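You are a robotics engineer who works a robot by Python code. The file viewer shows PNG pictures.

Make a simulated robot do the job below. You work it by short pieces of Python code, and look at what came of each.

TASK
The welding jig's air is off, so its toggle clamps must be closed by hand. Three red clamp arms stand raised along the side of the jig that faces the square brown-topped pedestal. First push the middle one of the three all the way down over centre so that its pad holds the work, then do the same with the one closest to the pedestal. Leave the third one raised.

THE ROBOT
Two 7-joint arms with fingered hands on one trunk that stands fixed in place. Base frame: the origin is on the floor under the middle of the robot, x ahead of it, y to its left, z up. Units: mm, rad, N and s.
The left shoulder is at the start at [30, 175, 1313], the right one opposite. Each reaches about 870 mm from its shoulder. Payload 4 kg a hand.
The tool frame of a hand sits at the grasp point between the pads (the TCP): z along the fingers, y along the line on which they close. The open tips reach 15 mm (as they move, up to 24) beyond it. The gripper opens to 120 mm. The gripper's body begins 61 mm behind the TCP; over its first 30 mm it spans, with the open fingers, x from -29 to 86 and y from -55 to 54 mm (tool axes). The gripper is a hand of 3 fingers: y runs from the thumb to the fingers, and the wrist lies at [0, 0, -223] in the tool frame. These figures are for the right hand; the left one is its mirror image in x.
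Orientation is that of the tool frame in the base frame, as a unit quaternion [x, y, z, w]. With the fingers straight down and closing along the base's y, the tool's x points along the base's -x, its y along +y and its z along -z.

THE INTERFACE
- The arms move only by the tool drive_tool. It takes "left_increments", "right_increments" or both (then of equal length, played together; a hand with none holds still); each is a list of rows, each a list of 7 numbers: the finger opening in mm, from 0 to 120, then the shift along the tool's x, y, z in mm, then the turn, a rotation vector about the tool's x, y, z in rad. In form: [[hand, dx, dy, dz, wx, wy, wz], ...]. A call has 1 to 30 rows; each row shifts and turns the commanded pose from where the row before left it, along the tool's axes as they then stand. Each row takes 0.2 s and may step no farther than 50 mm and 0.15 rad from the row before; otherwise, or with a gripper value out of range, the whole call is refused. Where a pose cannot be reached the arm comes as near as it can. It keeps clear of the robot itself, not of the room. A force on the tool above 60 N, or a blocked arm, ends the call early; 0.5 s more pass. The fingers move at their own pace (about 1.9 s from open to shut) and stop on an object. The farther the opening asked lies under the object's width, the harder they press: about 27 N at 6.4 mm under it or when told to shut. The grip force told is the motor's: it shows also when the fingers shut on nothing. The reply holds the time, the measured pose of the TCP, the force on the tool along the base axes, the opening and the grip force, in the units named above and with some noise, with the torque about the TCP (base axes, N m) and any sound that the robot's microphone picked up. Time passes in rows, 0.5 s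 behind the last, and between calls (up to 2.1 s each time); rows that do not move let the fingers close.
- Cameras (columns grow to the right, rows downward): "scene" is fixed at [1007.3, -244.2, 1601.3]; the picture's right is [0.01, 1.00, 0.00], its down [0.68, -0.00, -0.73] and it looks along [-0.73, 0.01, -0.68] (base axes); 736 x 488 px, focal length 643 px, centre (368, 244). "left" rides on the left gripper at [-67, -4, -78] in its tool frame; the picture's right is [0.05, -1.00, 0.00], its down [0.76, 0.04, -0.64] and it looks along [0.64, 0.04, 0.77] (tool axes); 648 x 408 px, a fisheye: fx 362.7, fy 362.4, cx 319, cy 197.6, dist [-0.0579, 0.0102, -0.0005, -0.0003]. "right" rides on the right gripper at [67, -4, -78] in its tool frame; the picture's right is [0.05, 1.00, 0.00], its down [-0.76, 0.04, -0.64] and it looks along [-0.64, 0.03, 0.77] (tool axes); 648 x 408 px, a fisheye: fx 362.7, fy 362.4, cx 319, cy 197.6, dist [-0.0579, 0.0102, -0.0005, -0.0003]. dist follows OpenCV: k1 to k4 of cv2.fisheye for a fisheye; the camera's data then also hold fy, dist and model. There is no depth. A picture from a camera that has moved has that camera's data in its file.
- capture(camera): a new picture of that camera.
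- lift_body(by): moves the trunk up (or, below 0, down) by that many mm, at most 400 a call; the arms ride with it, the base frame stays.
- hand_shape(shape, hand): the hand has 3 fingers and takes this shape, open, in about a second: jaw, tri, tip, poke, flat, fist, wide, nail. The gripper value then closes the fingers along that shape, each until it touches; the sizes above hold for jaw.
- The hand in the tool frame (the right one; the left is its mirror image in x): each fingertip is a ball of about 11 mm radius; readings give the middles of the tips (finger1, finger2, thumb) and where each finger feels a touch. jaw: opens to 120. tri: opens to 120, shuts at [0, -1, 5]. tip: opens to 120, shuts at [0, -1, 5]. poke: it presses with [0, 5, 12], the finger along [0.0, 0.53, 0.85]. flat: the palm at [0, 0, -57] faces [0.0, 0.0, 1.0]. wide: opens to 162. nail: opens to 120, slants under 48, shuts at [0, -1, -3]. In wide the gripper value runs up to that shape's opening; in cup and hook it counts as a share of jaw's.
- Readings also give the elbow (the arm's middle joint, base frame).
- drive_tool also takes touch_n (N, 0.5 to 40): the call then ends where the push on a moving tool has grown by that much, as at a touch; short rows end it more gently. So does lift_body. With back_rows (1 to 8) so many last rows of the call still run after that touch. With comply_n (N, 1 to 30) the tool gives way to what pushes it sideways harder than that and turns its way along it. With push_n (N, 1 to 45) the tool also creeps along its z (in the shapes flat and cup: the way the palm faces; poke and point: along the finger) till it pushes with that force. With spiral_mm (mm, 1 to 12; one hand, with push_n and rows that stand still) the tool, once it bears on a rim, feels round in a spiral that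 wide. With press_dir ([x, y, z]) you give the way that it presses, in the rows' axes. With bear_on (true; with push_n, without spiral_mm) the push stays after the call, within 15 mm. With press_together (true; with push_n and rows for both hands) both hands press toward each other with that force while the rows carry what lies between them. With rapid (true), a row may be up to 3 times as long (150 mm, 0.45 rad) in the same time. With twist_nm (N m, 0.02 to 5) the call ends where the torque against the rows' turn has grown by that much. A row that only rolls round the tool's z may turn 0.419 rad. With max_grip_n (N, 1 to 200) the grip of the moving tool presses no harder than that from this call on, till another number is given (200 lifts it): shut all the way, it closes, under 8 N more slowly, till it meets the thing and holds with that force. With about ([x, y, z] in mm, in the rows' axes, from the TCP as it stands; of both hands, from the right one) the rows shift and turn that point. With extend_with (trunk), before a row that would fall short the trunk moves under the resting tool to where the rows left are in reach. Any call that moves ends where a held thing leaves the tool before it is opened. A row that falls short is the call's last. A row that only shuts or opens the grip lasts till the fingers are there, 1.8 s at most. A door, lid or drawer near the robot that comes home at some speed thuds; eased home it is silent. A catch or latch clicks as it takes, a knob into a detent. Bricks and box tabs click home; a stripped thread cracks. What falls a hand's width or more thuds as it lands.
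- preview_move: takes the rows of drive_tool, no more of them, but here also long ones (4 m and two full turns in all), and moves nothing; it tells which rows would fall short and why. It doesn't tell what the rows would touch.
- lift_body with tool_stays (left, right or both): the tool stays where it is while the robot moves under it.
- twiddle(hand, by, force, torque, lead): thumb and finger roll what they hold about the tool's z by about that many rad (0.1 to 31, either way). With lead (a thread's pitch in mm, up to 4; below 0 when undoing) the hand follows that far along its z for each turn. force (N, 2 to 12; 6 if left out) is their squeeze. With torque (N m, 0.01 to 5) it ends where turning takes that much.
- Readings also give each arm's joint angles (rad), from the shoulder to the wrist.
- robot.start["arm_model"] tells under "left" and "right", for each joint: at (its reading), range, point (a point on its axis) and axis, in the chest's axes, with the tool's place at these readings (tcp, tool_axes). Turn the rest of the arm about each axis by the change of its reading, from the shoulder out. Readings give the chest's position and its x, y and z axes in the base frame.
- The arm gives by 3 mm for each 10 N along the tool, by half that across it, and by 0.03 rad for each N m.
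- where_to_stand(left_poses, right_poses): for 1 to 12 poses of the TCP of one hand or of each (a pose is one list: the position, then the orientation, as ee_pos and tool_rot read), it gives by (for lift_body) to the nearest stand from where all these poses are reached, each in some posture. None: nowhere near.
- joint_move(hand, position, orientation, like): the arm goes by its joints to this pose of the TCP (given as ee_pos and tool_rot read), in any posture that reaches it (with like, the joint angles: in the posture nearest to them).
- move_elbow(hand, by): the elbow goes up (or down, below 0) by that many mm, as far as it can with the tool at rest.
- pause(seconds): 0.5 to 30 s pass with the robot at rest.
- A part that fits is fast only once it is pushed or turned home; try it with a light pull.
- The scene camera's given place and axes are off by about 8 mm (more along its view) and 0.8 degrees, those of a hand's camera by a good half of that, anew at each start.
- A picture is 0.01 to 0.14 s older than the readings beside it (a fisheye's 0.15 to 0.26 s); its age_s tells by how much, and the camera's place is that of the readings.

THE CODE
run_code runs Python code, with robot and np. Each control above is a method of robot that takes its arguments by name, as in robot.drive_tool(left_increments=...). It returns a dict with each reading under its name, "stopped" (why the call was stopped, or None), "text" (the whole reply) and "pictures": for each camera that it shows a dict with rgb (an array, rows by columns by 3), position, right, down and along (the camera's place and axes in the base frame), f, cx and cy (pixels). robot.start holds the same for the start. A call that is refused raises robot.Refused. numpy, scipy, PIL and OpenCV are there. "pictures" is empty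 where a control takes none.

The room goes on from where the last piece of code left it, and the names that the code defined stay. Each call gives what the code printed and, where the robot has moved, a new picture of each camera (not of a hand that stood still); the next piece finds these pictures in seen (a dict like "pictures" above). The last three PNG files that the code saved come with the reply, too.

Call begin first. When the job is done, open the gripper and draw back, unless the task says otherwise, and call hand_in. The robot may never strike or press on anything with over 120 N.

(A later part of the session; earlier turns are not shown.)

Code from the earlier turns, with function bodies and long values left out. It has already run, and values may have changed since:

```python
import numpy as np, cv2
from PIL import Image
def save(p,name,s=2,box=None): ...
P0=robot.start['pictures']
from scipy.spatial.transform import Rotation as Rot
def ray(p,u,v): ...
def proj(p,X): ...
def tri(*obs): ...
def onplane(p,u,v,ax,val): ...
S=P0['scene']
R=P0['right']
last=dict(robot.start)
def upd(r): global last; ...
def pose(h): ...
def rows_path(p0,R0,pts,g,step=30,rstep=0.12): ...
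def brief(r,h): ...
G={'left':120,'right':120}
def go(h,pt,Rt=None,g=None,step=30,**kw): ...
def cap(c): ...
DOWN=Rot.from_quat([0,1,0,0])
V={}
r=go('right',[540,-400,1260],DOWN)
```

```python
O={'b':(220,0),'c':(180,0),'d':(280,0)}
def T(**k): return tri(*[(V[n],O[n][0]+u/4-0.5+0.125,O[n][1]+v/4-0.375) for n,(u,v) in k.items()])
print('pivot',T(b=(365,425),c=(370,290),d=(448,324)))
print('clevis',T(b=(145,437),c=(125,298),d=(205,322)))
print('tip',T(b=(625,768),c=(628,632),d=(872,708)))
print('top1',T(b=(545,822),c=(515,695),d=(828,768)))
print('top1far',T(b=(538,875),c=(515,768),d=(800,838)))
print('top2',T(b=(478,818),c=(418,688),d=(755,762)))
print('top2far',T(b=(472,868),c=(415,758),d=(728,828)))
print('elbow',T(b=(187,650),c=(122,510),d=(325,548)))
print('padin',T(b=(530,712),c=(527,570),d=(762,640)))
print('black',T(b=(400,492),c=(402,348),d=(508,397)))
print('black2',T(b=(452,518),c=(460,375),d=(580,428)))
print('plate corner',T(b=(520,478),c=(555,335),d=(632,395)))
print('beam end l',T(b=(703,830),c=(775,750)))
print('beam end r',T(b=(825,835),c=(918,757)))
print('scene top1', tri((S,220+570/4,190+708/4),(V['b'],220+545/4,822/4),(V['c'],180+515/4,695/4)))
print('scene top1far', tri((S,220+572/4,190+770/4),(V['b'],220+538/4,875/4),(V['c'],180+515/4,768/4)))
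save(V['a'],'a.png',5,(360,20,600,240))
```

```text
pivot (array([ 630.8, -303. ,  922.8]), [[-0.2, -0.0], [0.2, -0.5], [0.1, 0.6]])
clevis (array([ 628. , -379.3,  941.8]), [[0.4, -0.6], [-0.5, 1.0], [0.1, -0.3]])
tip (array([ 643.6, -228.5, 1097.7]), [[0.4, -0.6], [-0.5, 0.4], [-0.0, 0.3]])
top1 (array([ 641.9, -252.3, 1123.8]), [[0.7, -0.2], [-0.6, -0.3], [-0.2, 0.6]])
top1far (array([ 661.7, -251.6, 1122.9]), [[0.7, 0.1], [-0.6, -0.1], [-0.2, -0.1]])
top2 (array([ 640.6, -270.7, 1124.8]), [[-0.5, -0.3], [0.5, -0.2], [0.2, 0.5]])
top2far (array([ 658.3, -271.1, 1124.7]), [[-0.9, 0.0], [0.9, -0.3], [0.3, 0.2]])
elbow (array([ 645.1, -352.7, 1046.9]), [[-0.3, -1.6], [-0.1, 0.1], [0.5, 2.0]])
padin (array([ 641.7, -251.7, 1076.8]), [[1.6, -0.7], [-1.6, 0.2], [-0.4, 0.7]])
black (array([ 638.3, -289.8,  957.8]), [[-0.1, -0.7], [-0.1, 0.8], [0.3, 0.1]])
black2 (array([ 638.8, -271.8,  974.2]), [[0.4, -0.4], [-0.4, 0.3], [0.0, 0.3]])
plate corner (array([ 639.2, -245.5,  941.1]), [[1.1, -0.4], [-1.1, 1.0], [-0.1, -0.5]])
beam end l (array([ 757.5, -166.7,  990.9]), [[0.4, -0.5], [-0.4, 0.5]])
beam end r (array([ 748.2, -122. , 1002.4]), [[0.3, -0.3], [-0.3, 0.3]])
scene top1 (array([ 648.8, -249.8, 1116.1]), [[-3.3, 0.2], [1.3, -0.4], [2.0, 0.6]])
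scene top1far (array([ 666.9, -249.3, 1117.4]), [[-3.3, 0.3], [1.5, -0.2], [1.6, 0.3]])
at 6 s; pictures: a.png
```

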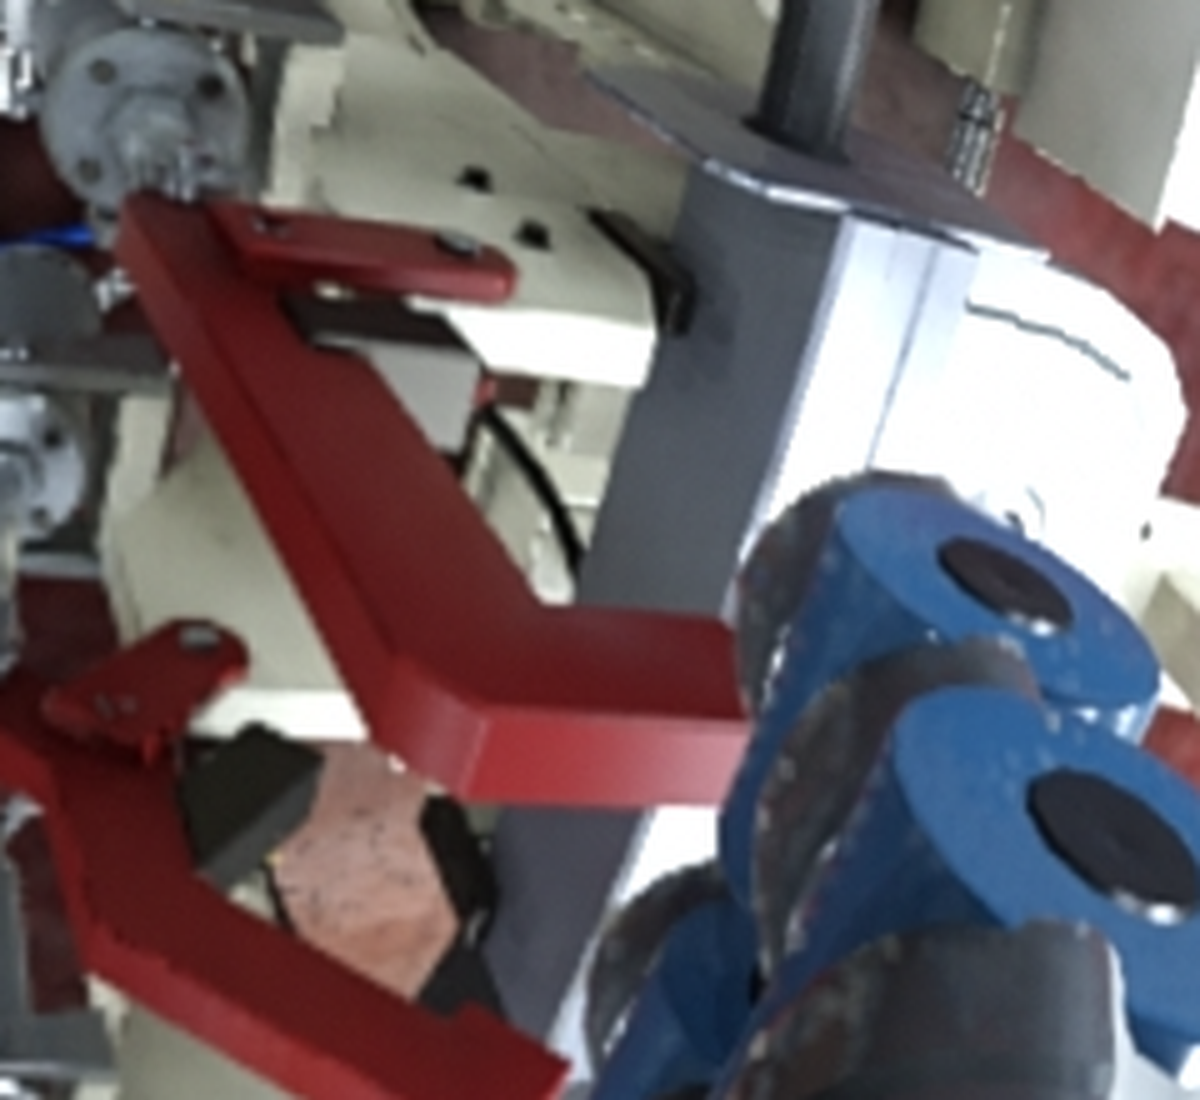

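```python
def A(u,v): return (V['a'],360+u/5-0.4,20+v/5-0.4)
def B(u,v): return (V['b'],220+u/4-0.375,v/4-0.375)
def R0(u,v): return (R,320+u/4-0.375,v/4-0.375)
def Sc(u,v): return (S,220+u/4-0.375,190+v/4-0.375)
print('pivot',tri(A(457,243),B(493,25),R0(620,380)))
print('top near',tri(A(487,710),B(198,287)))
print('top far',tri(A(468,797),B(200,375)))
print('cham low',tri(A(398,660),B(140,245),R0(607,890)))
print('inner',tri(A(543,603),B(352,213)))
print('tip low',tri(A(725,620),B(575,230)))
print('link pin',tri(A(270,222),R0(450,362)))
print('plate corner',tri(A(650,325),B(700,85),R0(790,458)))
for n,(u,v) in dict(tipup=(602,292),padup=(760,295),padlow=(745,262),padlow0=(585,250)).items(): print(n,onplane(*B(u,v),0,460))
for n,(u,v) in dict(topl=(272,125),tipup=(527,130),tiplow=(522,226),inner=(377,226),cham=(232,160),padup=(638,155),padlow=(638,202),piv=(512,637),bot=(272,690)).items(): print(n,onplane(*Sc(u,v),0,478))
print('pedestal',tri((V['a'],441/2,163/2),(V['b'],318/2,120/2)),tri((V['a'],668/2,166/2),(V['b'],535/2,112/2)))
print('third pivot',tri((V['a'],780/2,590/2),(V['b'],645/2,553/2),(V['d'],384,281)))
```

```text
pivot (array([ 468.6, -272.4,  982.3]), [[-0.3, 0.8], [0.4, -0.8], [0.0, -0.2]])
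top near (array([ 483.1, -330.2, 1179. ]), [[-0.7, 1.6], [0.9, -2.0]])
top far (array([ 498.2, -329.8, 1181.4]), [[-0.5, 1.3], [0.7, -1.6]])
cham low (array([ 481.5, -342.1, 1166.5]), [[-0.3, -0.1], [0.1, 0.0], [0.4, 0.1]])
inner (array([ 481.4, -307.1, 1143.8]), [[-0.2, 0.4], [0.3, -0.5]])
tip low (array([ 482.6, -265.9, 1140.6]), [[-0.4, 0.7], [0.5, -0.9]])
link pin (array([ 465.3, -326.6,  995.5]), [[-0.3, 0.2], [0.4, -0.2]])
plate corner (array([ 480.9, -212.5,  985.9]), [[0.1, 0.9], [-0.2, -0.1], [0.1, -0.9]])
tipup [ 460.  -276.6 1240.7]
padup [ 460.  -256.5 1235.8]
padlow [ 460.  -255.5 1223. ]
padlow0 [ 460.  -276.8 1225. ]
topl [ 478.  -327.6 1147.5]
tipup [ 478.  -258.6 1145.3]
tiplow [ 478.  -260.7 1109.7]
inner [ 478.  -301.3 1110. ]
cham [ 478.  -339.6 1134.9]
padup [ 478.  -228.4 1136. ]
padlow [ 478.  -228.2 1118.6]
piv [ 478.  -267.5  925. ]
bot [ 478.  -348.8  897.1]
pedestal (array([ 636.7, -650. ,  659.9]), [[-0.3, 0.9], [0.3, -0.9]]) (array([ 635.6, -398.1,  660.4]), [[-0.6, 1.4], [0.6, -1.4]])
third pivot (array([ 945. , -267.1,  983.2]), [[-0.6, 0.7], [0.1, 0.1], [0.6, -1.0]])
at 6 s; pictures: none, as the robot has not moved
```

```python
r=go('right',[600,-430,1260],DOWN)
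r=upd(robot.hand_shape(shape='fist',hand='right')); print(r['right_fingertips'],r['right_grip_width'])
f1=cap('scene'); 
r=upd(robot.drive_tool(right_increments=[[0,0,0,0,0,0,0]])); print(r['right_fingertips'],r['right_grip_width'])
f2=cap('scene')
r=upd(robot.hand_shape(shape='jaw',hand='right'))
G['right']=0
r=upd(robot.drive_tool(right_increments=[[0,0,0,0,0,0,0]])); print(r['right_fingertips'],r['right_grip_width'],r['right_gripper_force'])
f3=cap('scene')
im=np.hstack([f['rgb'][20:280,20:280] for f in (f1,f2,f3)])
Image.fromarray(im).resize((1560,520),Image.LANCZOS).save('f.png')
```

```text
right t 7.2 stop None pos [595.9, -428.8, 1261.5] q [0.0, 1.0, 0.0, 0.001] F [-0.3, 0.0, 0.2] T [-0.06, 0.03, 0.01] w 119.9
   >> right hand out of reach, approached as far as the arm can: row 3 (row 3: the arm is stretched; short by 4.0 mm and 0.0 rad)
[[15.2, -12.0, -61.2], [-15.0, -12.2, -61.6], [-0.5, -15.6, 6.4]] 0.0
[[15.2, -12.0, -61.2], [-15.0, -12.2, -61.6], [0.2, -19.4, 5.5]] 0.0
[[15.9, 6.5, 5.3], [-15.2, 6.6, 5.7], [-0.6, -7.2, 2.2]] 0.0 26.7
at 15 s; pictures: scene, right, f.png
```

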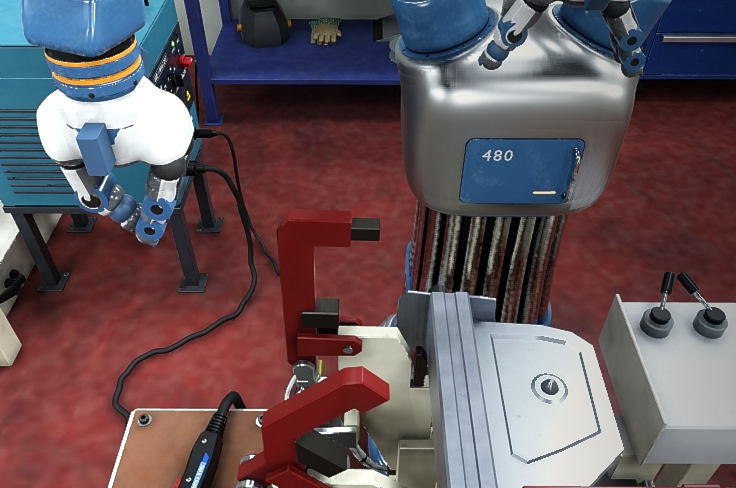

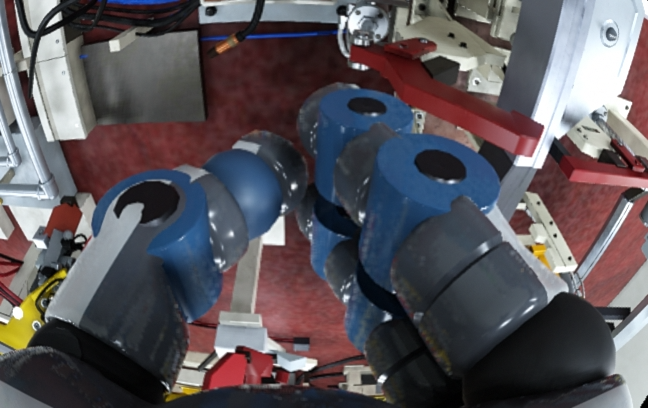

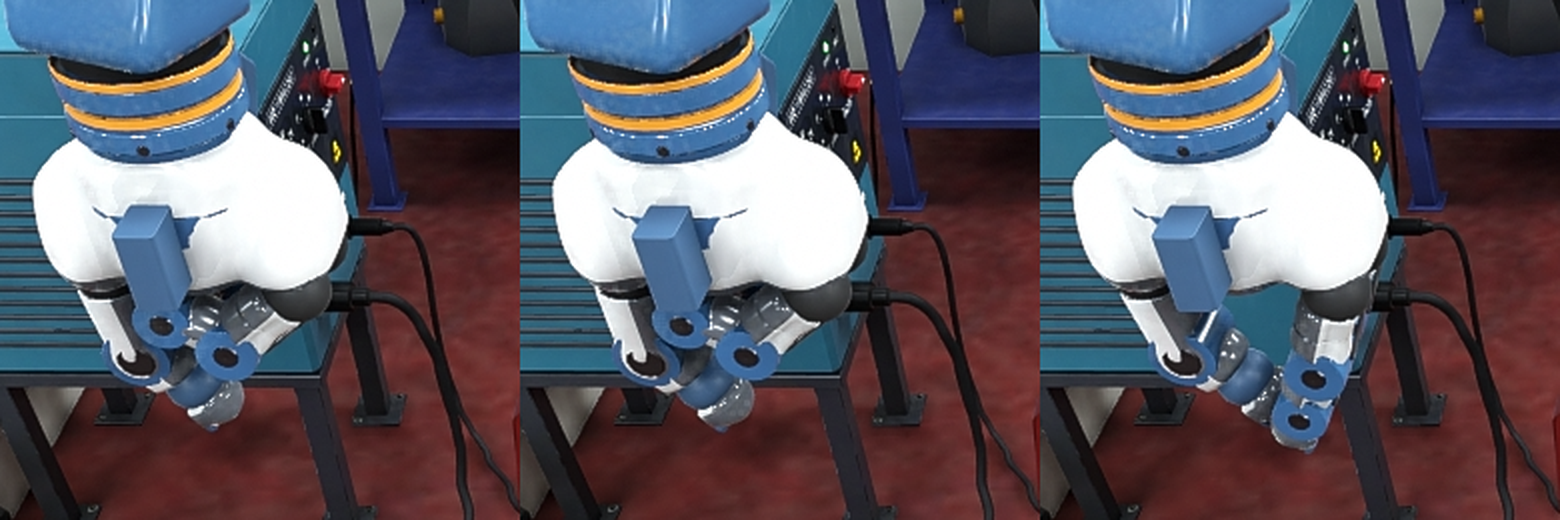

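```python
r=go('left',[340,190,1300],DOWN)
def toolR(phi,lean): return Rot.from_euler('x',phi,degrees=True)*Rot.from_euler('y',-lean,degrees=True)*DOWN
def arc(cl,th,phi,lean,off=0,s=None):
    s=cl['s'] if s is None else s
    t=np.array([0,np.cos(np.radians(th)),np.sin(np.radians(th))]); n=np.array([0,-t[2],t[1]])
    C=np.array([cl['x'],cl['y'],cl['z']])+s*t+(cl['h']+off)*n
    Rt=toolR(phi,lean)
    # tip cluster: balls (r 11) centred about 4 mm beyond the TCP
    return C+10.5*n-Rt.apply([0,0,4.5]),Rt
M=dict(x=651.5,y=-303,z=923,s=140,h=123.3)
def mp(th,off=0): return arc(M,th,max(th,0)*25/43.5,12,off)
p,Rc=pose('right')
pts=[([620,-370,1220],toolR(25,12)),mp(43.5,40)]+[mp(t) for t in (43.5,30,20,10,0,-5)]
for a,b in pts: print(np.round(a,1))
rows=rows_path(p,Rc,pts,0,step=200,rstep=1)
print(robot.preview_move(right_increments=rows)['text'])
```

```text
left t 17.1 stop None pos [340.5, 191.9, 1299.9] q [0.0, 1.0, -0.001, 0.0] F [0.8, 0.2, -0.9] T [0.01, 0.01, -0.04] w 119.8
[ 620 -370 1220]
[ 650.6 -322.9 1149.4]
[ 650.6 -295.4 1120.4]
[ 650.6 -250.  1113.1]
[ 650.6 -218.1 1100.9]
[ 650.6 -188.8 1083.5]
[ 650.6 -163.  1061.2]
[ 650.6 -151.9 1048.5]
every row is in reach
right fingertips at the last pose, as now bent (base frame): [[634.0, -146.0, 1040.0], [667.0, -148.0, 1049.0], [649.0, -158.0, 1047.0]]
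at 18 s; pictures: scene, left
```

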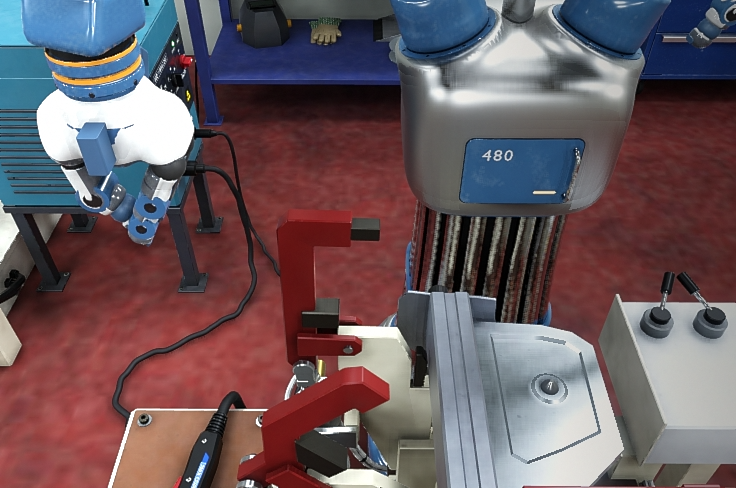

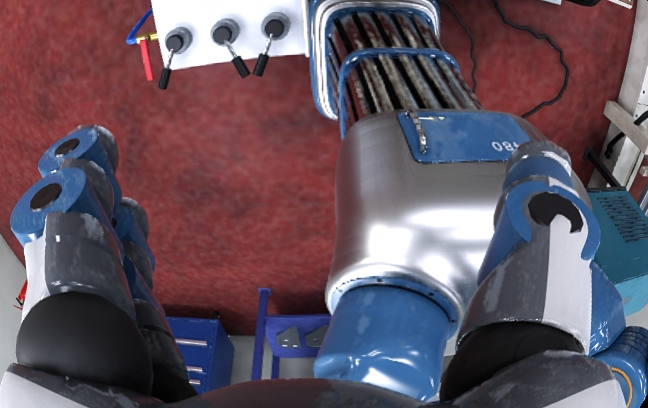

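```python
def mp(th,off=0): 
    k=max(th,0)/43.5
    return arc(M,th,22*k,8*k,off)
p,Rc=pose('right')
pts=[([620,-360,1215],toolR(22,10)),mp(43.5,25)]+[mp(t) for t in (43.5,30,20,10,0,-5)]
print(robot.preview_move(right_increments=rows_path(p,Rc,pts,0,step=200,rstep=1))['text'])
r=go('right',*pts[0],step=20)
r=go('right',*pts[1],step=15)
print(pts[1][0], r['right_elbow'],r['right_joint angles'])
s=cap('scene');c=cap('right')
save(s,'s.png',3,(120,150,520,488));save(c,'r.png',2)
```

```text
every row is in reach
right fingertips at the last pose, as now bent (base frame): [[633.0, -145.0, 1043.0], [666.0, -147.0, 1044.0], [649.0, -158.0, 1046.0]]
right t 21.5 stop None pos [618.4, -359.1, 1213.7] q [0.018, 0.978, 0.188, 0.086] F [0.6, 0.4, -0.7] T [0.05, -0.01, -0.02] w 0.0
right t 23.6 stop None pos [649.5, -312.7, 1140.0] q [0.013, 0.978, 0.195, 0.069] F [0.1, -0.3, -0.1] T [-0.01, 0.03, -0.02] w 0.0
[ 650.87372105 -312.42761894 1138.69081326] [321.2, -323.6, 1389.7] [0.394, 1.091, 0.225, 0.66, -0.122, 1.281, -1.845]
at 25 s; pictures: scene, right, s.png, r.png
```

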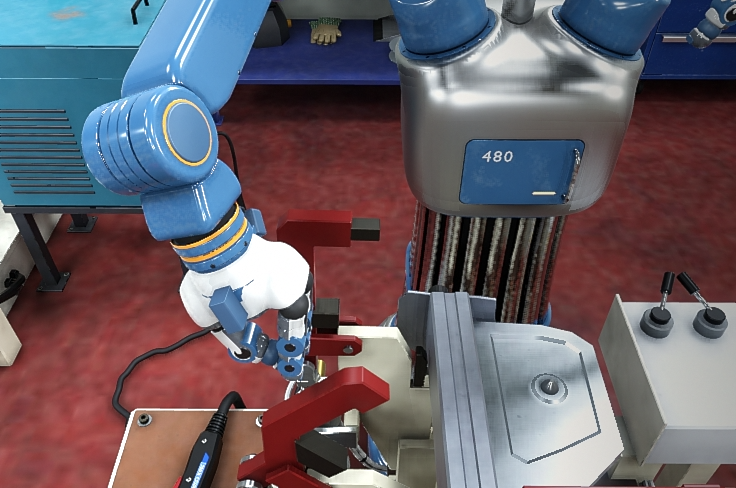

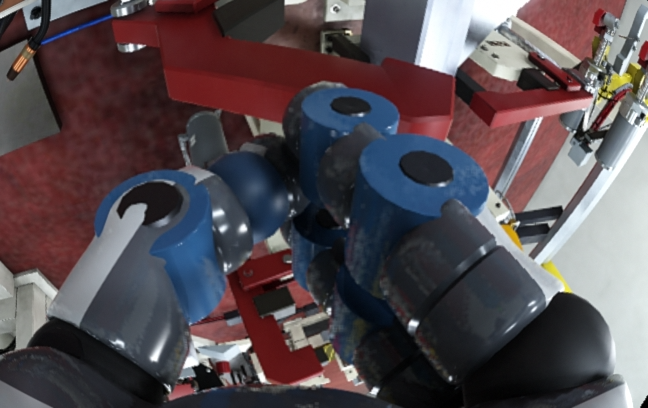

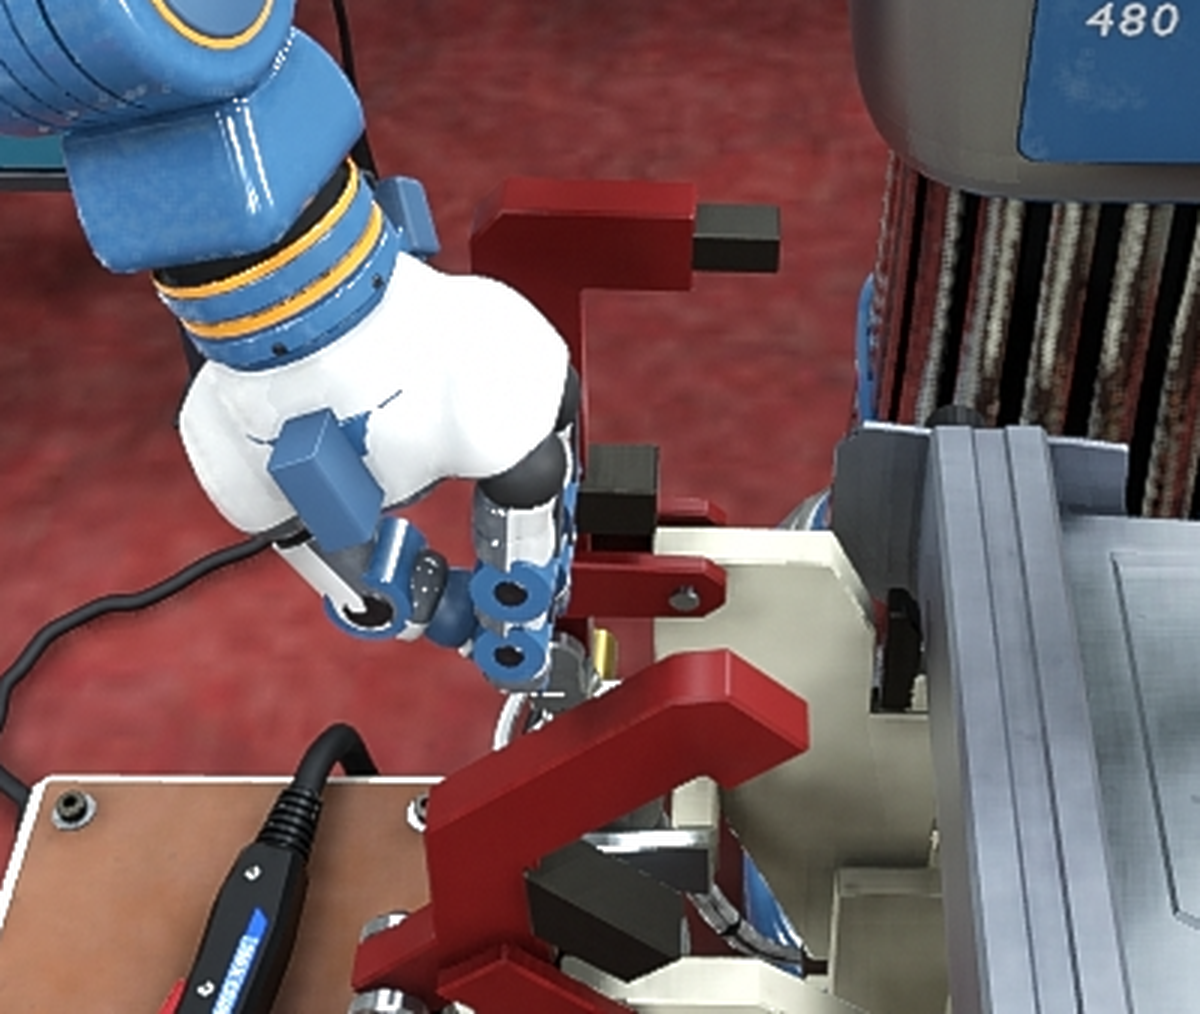

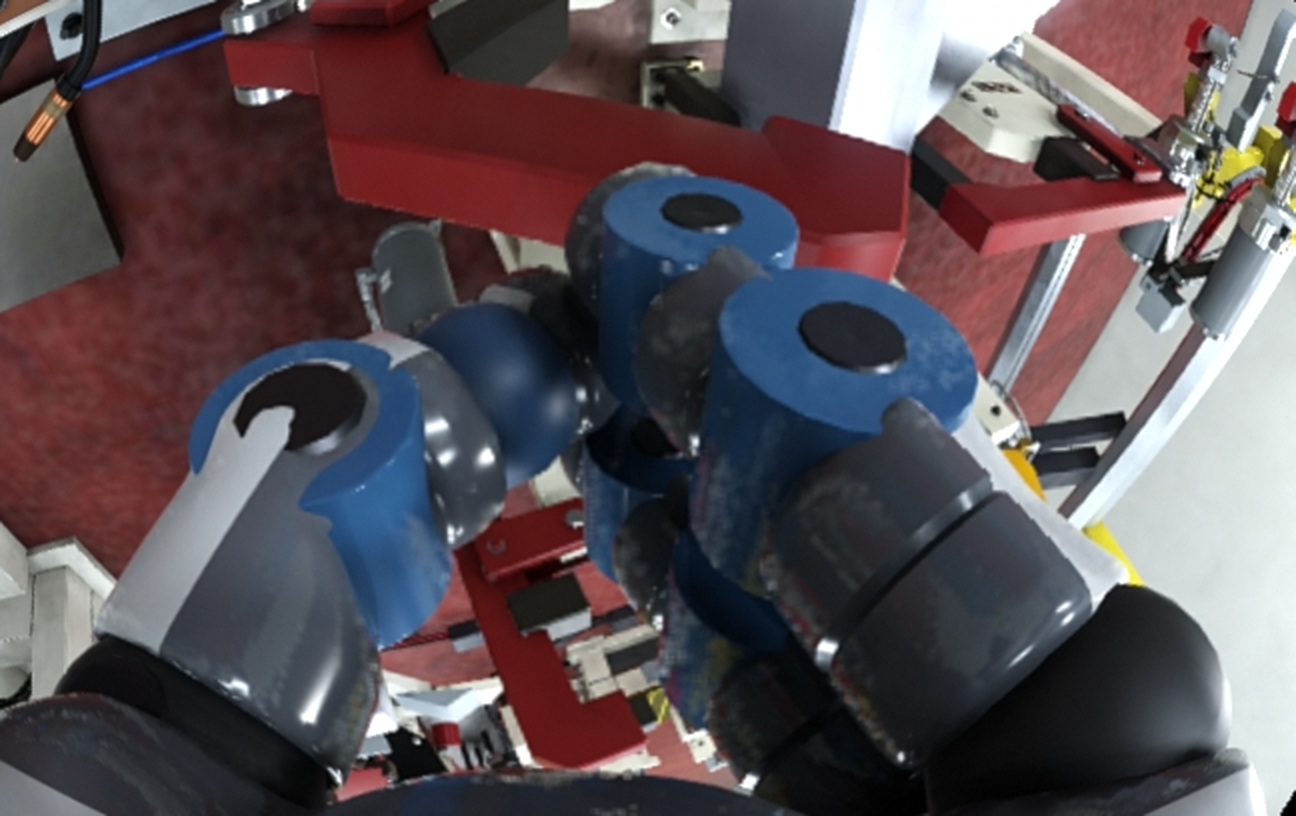

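```python
V['e']=c
def E(u,v): return (V['e'],u/2-.25,v/2-.25)
def X(n,u,v): return (V[n],O[n][0]+u/4-0.375,v/4-0.375)
print('tip',tri(E(908,153),X('b',625,768),X('c',628,632),X('d',872,708)))
print('top1',tri(E(905,232),X('b',545,822),X('c',515,695),X('d',828,768)))
print('elbow',tri(E(330,135),X('b',187,650),X('c',122,510),X('d',325,548)))
print('elbowfar',tri(E(340,195),X('b',185,688),X('c',125,555),X('d',318,603)))
r=go('right',*mp(43.5,-6),step=3,touch_n=3)
print(r['text'])
```

```text
tip (array([ 643.4, -228.4, 1097. ]), [[1.1, 3.6], [0.4, -1.2], [-0.4, -0.2], [-0.2, -0.3]])
top1 (array([ 642.1, -252.3, 1123.4]), [[0.4, 0.6], [0.7, -0.3], [-0.5, -0.4], [-0.4, 0.5]])
elbow (array([ 643.8, -352.3, 1048.2]), [[-1.4, 3.1], [-0.1, -1.9], [-0.1, -0.4], [1.3, 1.5]])
elbowfar (array([ 658.4, -352.8, 1048.5]), [[-2.2, -0.2], [0.3, -1.2], [0.1, 0.9], [0.7, 0.9]])
right t 29.7 stop stopped in row 11 (right hand): the force on the tool changed by as much as was asked; the commanded pose now lies on the row's line, as far along as the tool got pos [650.0, -291.6, 1118.5] q [0.013, 0.979, 0.191, 0.069] F [0.1, -0.8, 0.9] T [0.02, 0.0, 0.02] w 0.0
   >> right_touch: [-, [-9.7, 2.9, 11.7], -]
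time: 29.7
left_ee_pos: [342.3, 190.7, 1300.1]
left_tool_rot: [0.0, 1.0, 0.0, 0.0]
left_force: [0.3, -0.9, -0.8]
left_wrist_torque: [0.03, 0.02, -0.03]
left_grip_width: 119.8
left_gripper_force: 0.2
left_shape: jaw
left_fingertips: [[-14.8, 70.9, 5.0], [15.1, 70.9, 4.2], [0.3, -72.6, 2.7]]
left_joint angles: [-0.546, -0.002, -0.365, 2.121, -0.386, 1.121, 1.939]
left_elbow: [65.7, 287.3, 1625.3]
right_ee_pos: [650.0, -291.6, 1118.5]
right_tool_rot: [0.013, 0.979, 0.191, 0.069]
right_force: [0.1, -0.8, 0.9]
right_wrist_torque: [0.02, 0.0, 0.02]
right_grip_width: 0.0
right_gripper_force: 27.2
right_shape: jaw
right_fingertips: [[16.6, 5.4, 5.5], [-16.7, 4.5, 4.7], [1.0, -8.0, 2.8]]
right_touch: [-, [-9.7, 2.9, 11.7], -]
right_joint angles: [0.379, 1.089, 0.218, 0.752, -0.131, 1.185, -1.819]
right_elbow: [326.3, -315.8, 1387.3]
right joints allow a turn about the tool's z of: [5.061, -1.396]
trunk travel left (down, up): [-373.0, 167.0]
chest position: [0.4, 0.1, 1311.4]
chest axes: [[1.0, 0.0, -0.0003], [0.0, 1.0, 0.0001], [0.0003, -0.0001, 1.0]]
stopped in row 11 (right hand): the force on the tool changed by as much as was asked; the commanded pose now lies on the row's line, as far along as the tool got
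at 30 s; pictures: scene, right
```

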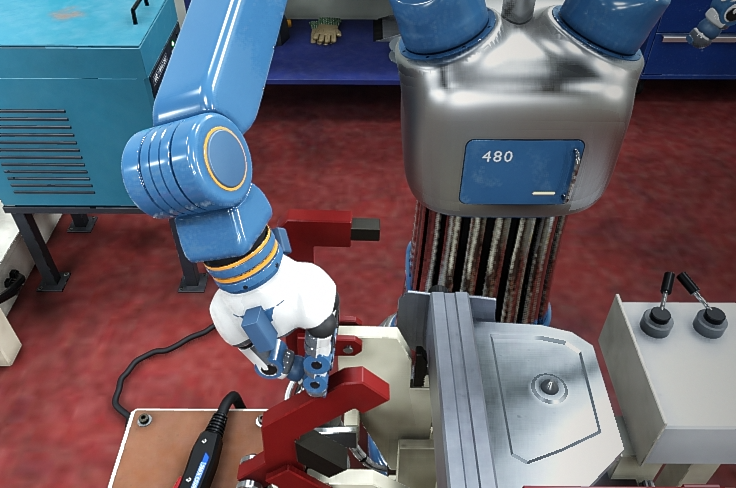

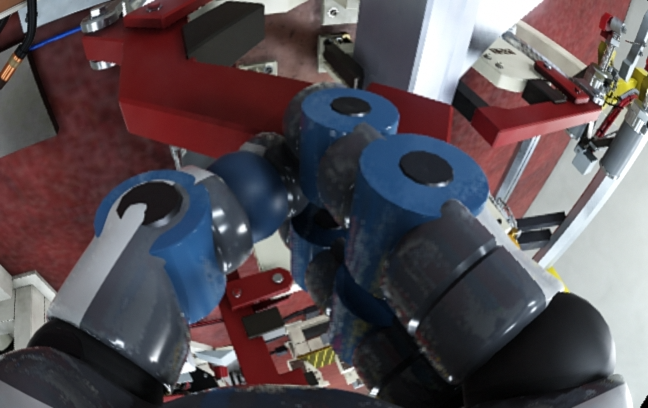

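```python
def sweep(f,t0,t1,dt=1.5,**kw):
    n=int(np.ceil(abs(t1-t0)/dt)); ts=np.linspace(t0,t1,n+1)
    p,Rc=f(ts[0])
    rows=rows_path(p,Rc,[f(t) for t in ts[1:]],0,step=50,rstep=0.15)
    r=upd(robot.drive_tool(right_increments=rows,**kw)); brief(r,'right'); print('   nominal',t1,f(t1)[0].round(1),'tips',r['right_fingertips']); return r
th=42.5
for t1 in (36,28,20):
    r=sweep(mp,th,t1,touch_n=25); th=t1
    if r['stopped']: break
```

```text
right t 33.5 stop None pos [649.9, -280.7, 1120.2] q [0.012, 0.986, 0.152, 0.063] F [-0.8, -16.4, 12.4] T [-0.39, -0.01, -0.11] w 0.0
   >> right_touch: [-, [-10.8, -0.8, 13.0], [0.7, -11.3, 17.5]]
   nominal 36 [ 651.  -269.8 1117.8] tips [[15.5, 5.0, 6.2], [-16.7, -1.9, 2.1], [0.2, -11.8, 5.0]]
right t 35.2 stop None pos [650.8, -250.9, 1116.6] q [0.008, 0.992, 0.117, 0.049] F [-1.4, -11.7, 13.6] T [-0.24, -0.04, -0.04] w 0.0
   >> right_touch: [-, [-11.5, 0.7, 13.9], [1.2, -13.0, 17.9]]
   nominal 28 [ 651.1 -243.3 1111.2] tips [[15.5, 5.0, 6.2], [-16.7, 0.3, 3.1], [0.2, -11.8, 5.0]]
right t 36.9 stop None pos [650.9, -224.7, 1108.7] q [0.003, 0.996, 0.086, 0.038] F [-1.4, -8.0, 16.0] T [-0.22, -0.03, -0.03] w 0.0
   >> right_touch: [-, [-11.0, 1.5, 13.5], [0.9, -11.2, 16.5]]
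   nominal 20 [ 651.2 -218.  1101. ] tips [[15.5, 5.0, 6.2], [-17.0, 1.3, 4.2], [0.0, -10.3, 3.9]]
at 37 s; pictures: scene, right
```

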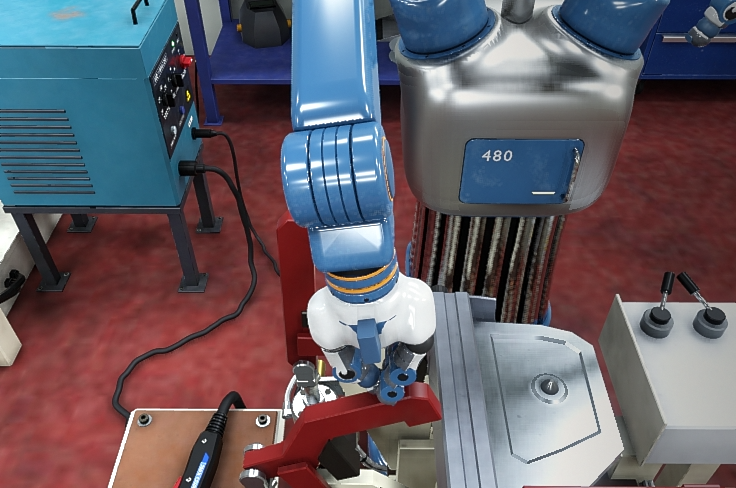

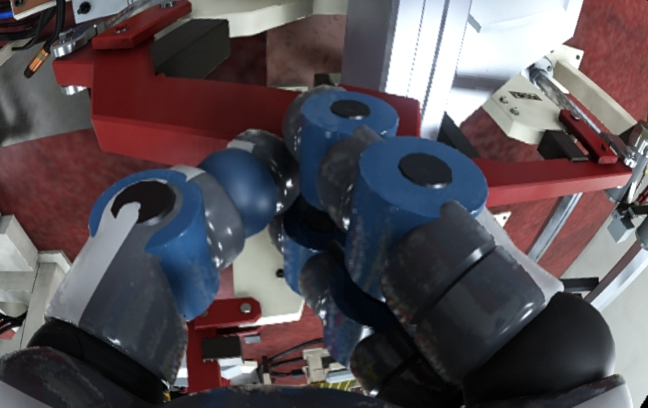

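```python
for t1 in (13,7,3):
    r=sweep(mp,th,t1,dt=1,touch_n=25); th=t1
    if r['stopped']: break
save(cap('scene'),'s.png',3,(200,230,560,488))
```

```text
right t 38.6 stop None pos [650.9, -202.0, 1095.7] q [0.004, 0.998, 0.056, 0.027] F [-1.8, -6.3, 15.3] T [-0.18, -0.03, -0.01] w 0.0
   >> right_touch: [-, [-9.8, 3.4, 14.6], [1.6, -10.2, 17.7]]
   nominal 13 [ 651.3 -197.2 1089.3] tips [[14.9, 5.8, 6.8], [-17.0, 1.9, 4.2], [-0.3, -10.0, 3.4]]
right t 40.4 stop None pos [652.2, -184.2, 1084.6] q [0.003, 0.999, 0.03, 0.017] F [-0.5, -4.5, 14.0] T [-0.18, -0.02, -0.02] w 0.0
   >> right_touch: [-, [-9.9, 4.5, 13.8], [0.7, -9.1, 15.8]]
   nominal 7 [ 651.4 -180.6 1077.4] tips [[14.9, 5.8, 6.8], [-16.8, 2.9, 4.6], [-0.6, -9.0, 2.7]]
right t 41.6 stop None pos [652.1, -172.1, 1075.1] q [0.0, 1.0, 0.012, 0.01] F [-0.2, -3.6, 13.0] T [-0.17, -0.01, 0.0] w 0.0
   >> right_touch: [-, [-9.2, 2.5, 13.1], [0.9, -8.7, 15.9]]
   nominal 3 [ 651.5 -170.3 1068.4] tips [[14.9, 5.8, 6.8], [-15.7, 2.9, 5.0], [-0.6, -9.0, 2.7]]
at 42 s; pictures: scene, right, s.png
```

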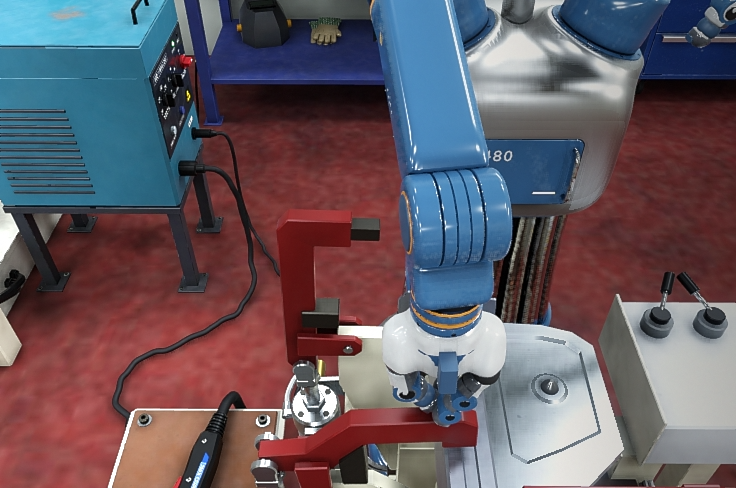

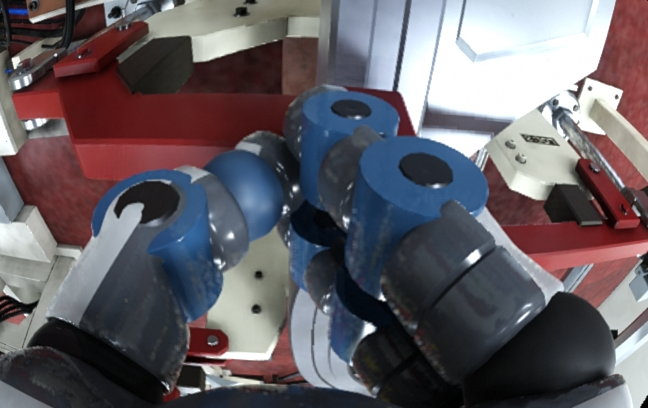

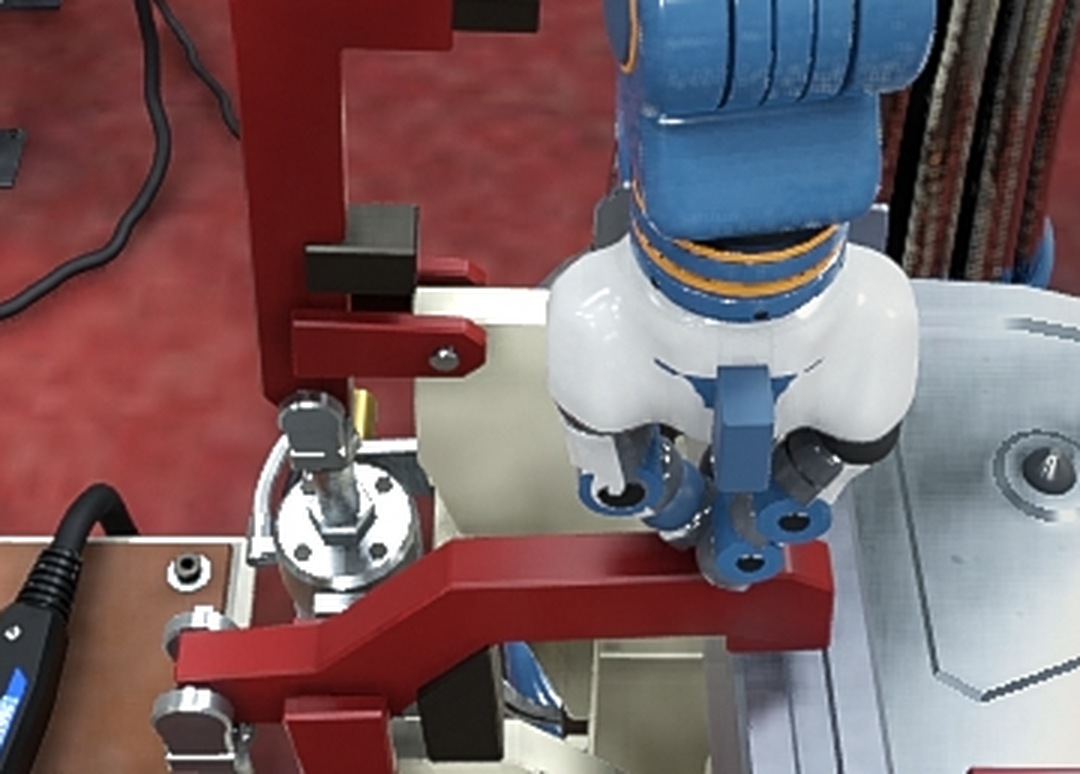

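```python
def step(d,n=2,**kw):
    p,Rc=pose('right')
    v=Rc.inv().apply(np.array(d,float)/n)
    r=upd(robot.drive_tool(right_increments=[[0,*map(float,v),0,0,0]]*n,**kw))
    extra=[l for l in r['text'].split('\n') if not any(l.startswith(k) for k in ('left','right_','time','trunk','chest','right joints'))]
    print(r['right_ee_pos'],r['right_force'],r['right_fingertips'],r.get('right_touch'),extra); return r
for i in range(8):
    r=step([0,1.8 if i<4 else 0.6,-3])
    if r['stopped'] or r['right_force'][2]>36: break
save(cap('scene'),'s.png',3,(200,230,560,488))
```

```text
[652.1, -169.1, 1071.9] [0.5, -4.1, 13.5] [[14.9, 5.8, 6.8], [-16.1, 4.0, 5.7], [-0.6, -9.0, 2.7]] [None, [-10.2, 4.4, 13.3], [0.1, -7.7, 16.6]] []
[651.9, -168.4, 1069.9] [-0.5, -2.6, 14.0] [[14.9, 5.8, 6.8], [-16.1, 4.0, 5.7], [-0.3, -7.6, 2.4]] [None, [-9.6, 4.4, 13.0], [0.6, -6.6, 15.0]] []
[652.5, -165.0, 1065.5] [0.0, -2.9, 12.6] [[14.9, 5.8, 6.8], [-16.1, 4.0, 5.7], [-0.3, -7.6, 2.4]] [None, [-10.3, 3.4, 12.1], [0.9, -6.6, 14.0]] []
[651.6, -163.2, 1063.6] [-2.0, -1.0, 16.4] [[18.7, 1.2, 2.9], [-17.1, -0.1, 2.7], [0.5, -3.2, -0.3]] [None, [-10.7, 1.3, 8.3], [-0.6, -1.4, 8.0]] []
[651.7, -161.9, 1063.8] [-2.0, -2.8, 18.5] [[18.7, 1.2, 2.9], [-17.1, -0.1, 2.7], [0.5, -3.2, -0.3]] [None, [-11.3, 1.3, 9.6], [0.0, -2.2, 8.7]] []
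[651.7, -161.9, 1063.7] [-4.5, -3.2, 25.8] [[18.7, 1.2, 2.9], [-17.1, -0.1, 2.7], [0.5, -3.2, -0.3]] [None, [-10.9, 0.4, 10.0], [0.4, -2.0, 9.9]] []
[651.6, -161.9, 1063.7] [-3.2, -2.6, 28.3] [[17.2, 0.4, 4.4], [-17.1, -0.1, 2.7], [0.5, -3.2, -0.3]] [None, [-10.4, 0.6, 11.3], [-0.3, -0.9, 10.5]] []
[651.6, -161.8, 1063.7] [-6.1, -3.8, 35.5] [[17.2, 0.4, 4.4], [-17.1, -0.1, 2.7], [0.5, -3.2, -0.3]] [None, [-11.1, 0.6, 10.6], [-0.1, -1.9, 10.8]] []
at 47 s; pictures: scene, right, left, s.png
```

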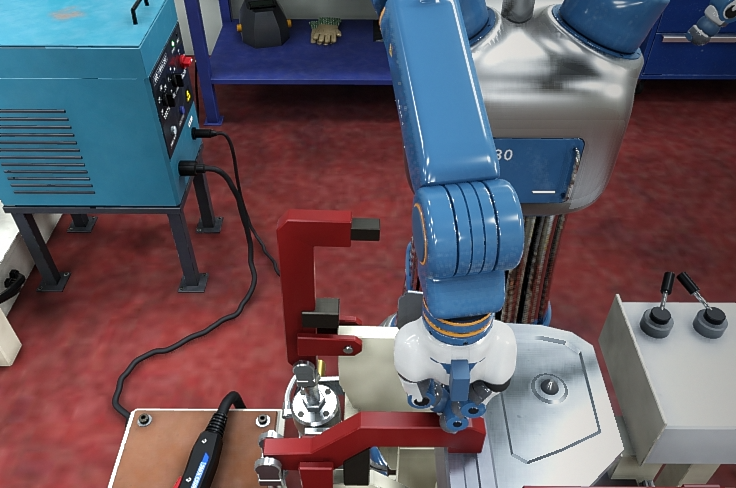

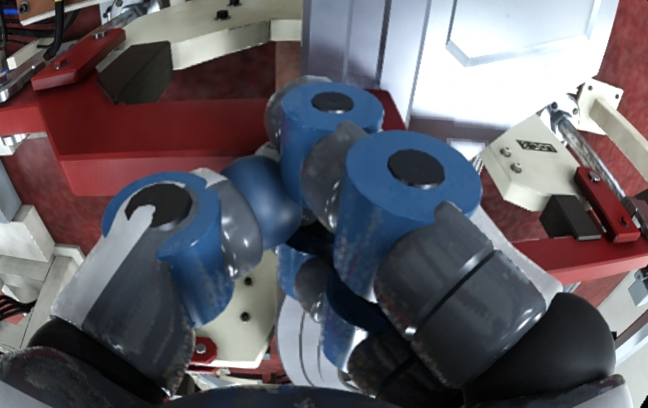

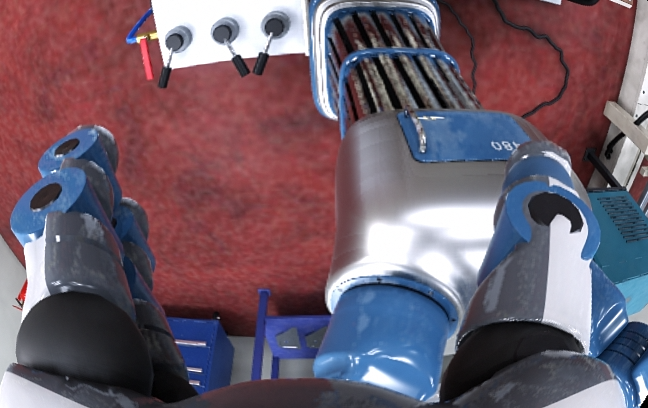

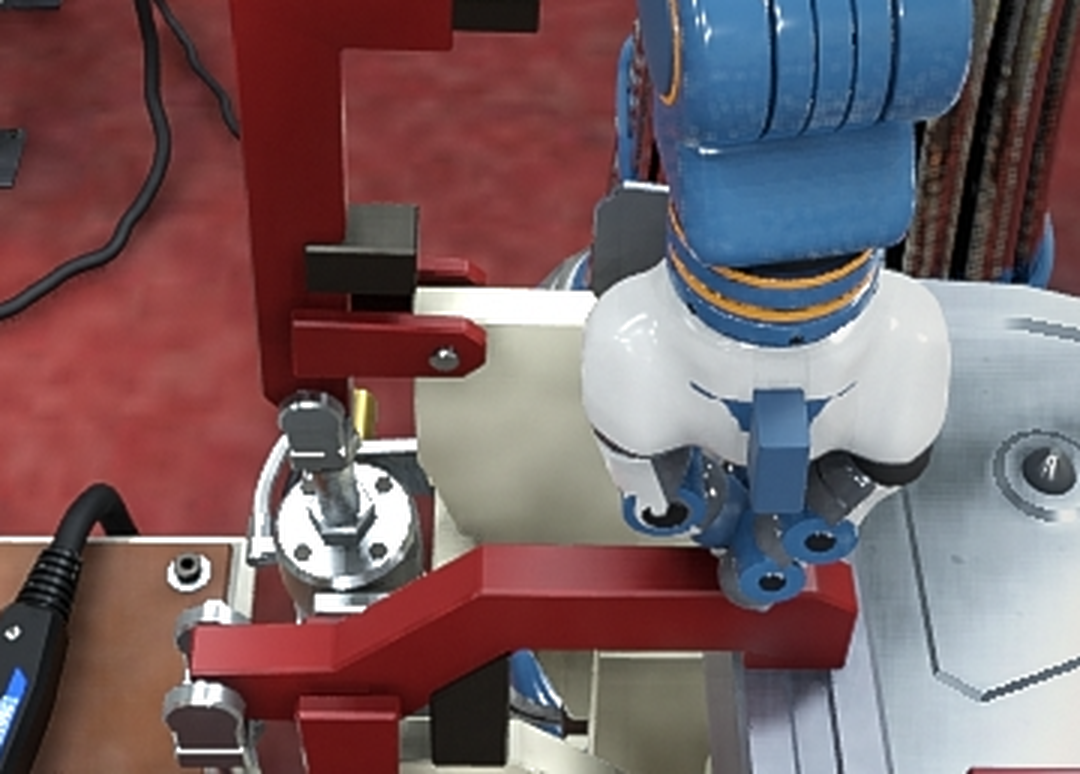

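```python
print(r['text'])
for i in range(8):
    r=step([0.3,0.4,-2.5])
    if r['stopped'] or np.linalg.norm(r['right_force'])>49: break
save(cap('scene'),'s.png',3,(200,230,560,488))
```

```text
time: 46.7
left_ee_pos: [336.4, 191.7, 1299.9]
left_tool_rot: [0.0, 1.0, 0.0, 0.001]
left_force: [0.9, -0.2, -0.6]
left_wrist_torque: [-0.04, 0.01, 0.01]
left_grip_width: 119.8
left_gripper_force: 0.1
left_shape: jaw
left_fingertips: [[-14.8, 70.9, 5.0], [15.1, 70.9, 4.2], [0.3, -72.6, 2.7]]
left_joint angles: [-0.546, -0.002, -0.365, 2.121, -0.386, 1.119, 1.939]
left_elbow: [65.7, 287.3, 1625.3]
right_ee_pos: [651.6, -161.8, 1063.7]
right_tool_rot: [0.0, 1.0, 0.015, 0.016]
right_force: [-6.1, -3.8, 35.5]
right_wrist_torque: [-0.04, -0.08, 0.02]
right_grip_width: 0.0
right_gripper_force: 27.8
right_shape: jaw
right_fingertips: [[17.2, 0.4, 4.4], [-17.1, -0.1, 2.7], [0.5, -3.2, -0.3]]
right_touch: [-, [-11.1, 0.6, 10.6], [-0.1, -1.9, 10.8]]
right_joint angles: [0.003, 1.241, -0.005, 0.784, -0.353, 1.11, -1.424]
right_elbow: [358.7, -202.6, 1382.3]
right joints allow a turn about the tool's z of: [4.712, -1.745]
trunk travel left (down, up): [-373.0, 167.0]
chest position: [-3.8, 0.4, 1312.1]
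chest axes: [[1.0, 0.0, 0.0035], [0.0, 1.0, -0.0001], [-0.0035, 0.0001, 1.0]]
[651.7, -161.6, 1063.6] [-6.6, -5.1, 38.8] [[18.4, 1.7, 3.7], [-17.1, -0.1, 2.7], [0.5, -3.2, -0.3]] [None, [-10.9, 1.4, 12.6], [-0.3, -1.4, 11.0]] []
[651.4, -160.1, 1062.3] [-7.3, -6.3, 44.0] [[17.5, 2.8, 5.2], [-16.7, -1.1, 1.8], [0.5, -3.2, -0.3]] [None, [-10.5, 0.4, 10.9], [0.0, -2.5, 10.8]] []
[651.4, -160.1, 1062.3] [-7.9, -7.2, 47.3] [[17.5, 2.8, 5.2], [-16.7, -1.1, 1.8], [0.5, -3.2, -0.3]] [None, [-11.0, 1.4, 10.9], [-0.2, -2.6, 11.9]] []
[651.4, -160.1, 1062.2] [-7.6, -7.2, 51.2] [[17.5, 2.8, 5.2], [-16.7, -1.1, 1.8], [0.5, -3.2, -0.3]] [None, [-11.8, 1.3, 11.1], [-0.3, -2.4, 11.2]] []
at 49 s; pictures: scene, s.png
```

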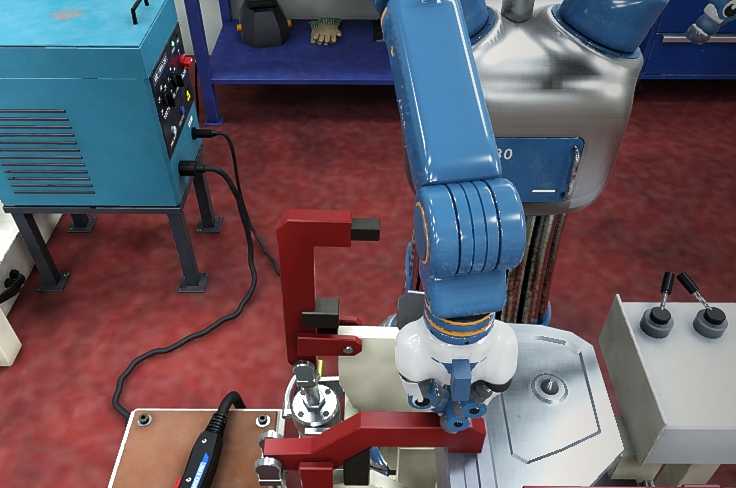

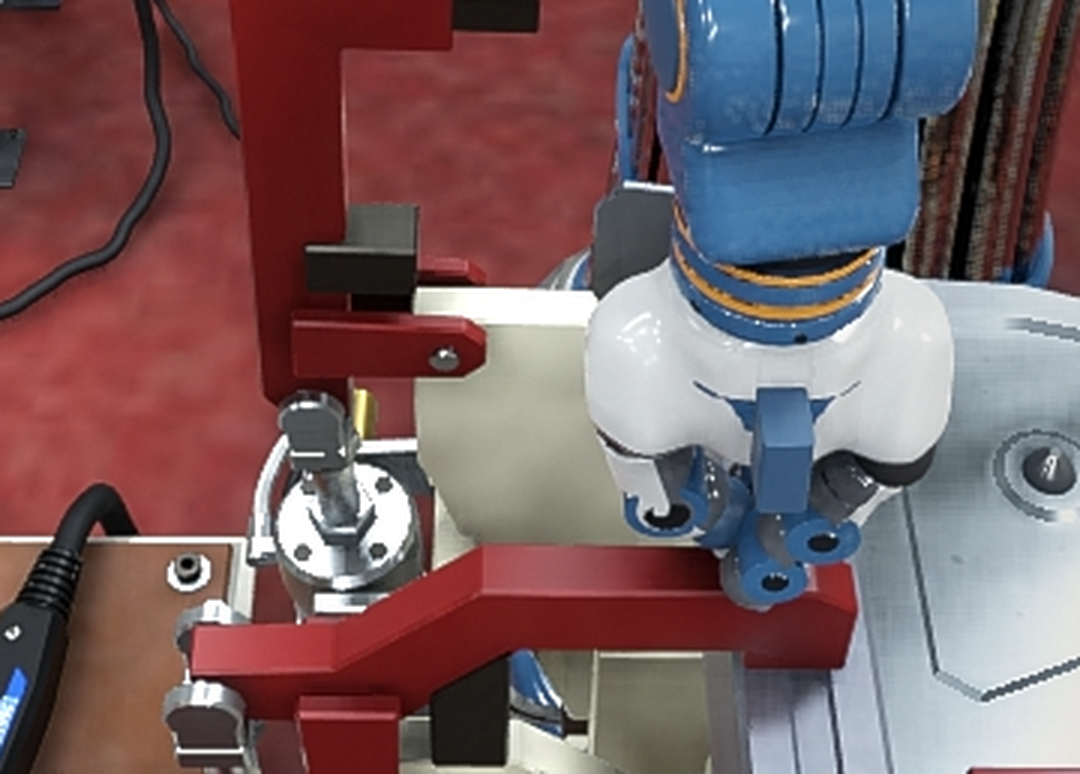

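```python
sA=cap('scene')
r=step([0,-1,24],n=6)
r=step([0,0,40],n=4)
r=upd(robot.pause(seconds=2))
sB=cap('scene')
im=np.vstack([f['rgb'][380:488,240:520] for f in (sA,sB)])
Image.fromarray(im).resize((1400,1080),Image.LANCZOS).save('f.png')
save(cap('right'),'r.png',2)
```

```text
[652.3, -159.2, 1062.6] [-1.1, -2.3, 11.2] [[18.8, 3.4, 5.3], [-17.9, -0.4, 3.3], [0.0, -3.8, 0.6]] [None, None, [0.3, -2.1, 9.5]] []
[653.3, -158.5, 1096.7] [0.2, 0.2, -0.9] [[17.9, 4.6, 4.9], [-18.5, 2.2, 3.8], [0.3, -6.2, 2.9]] None []
at 56 s; pictures: scene, right, left, f.png, r.png
```

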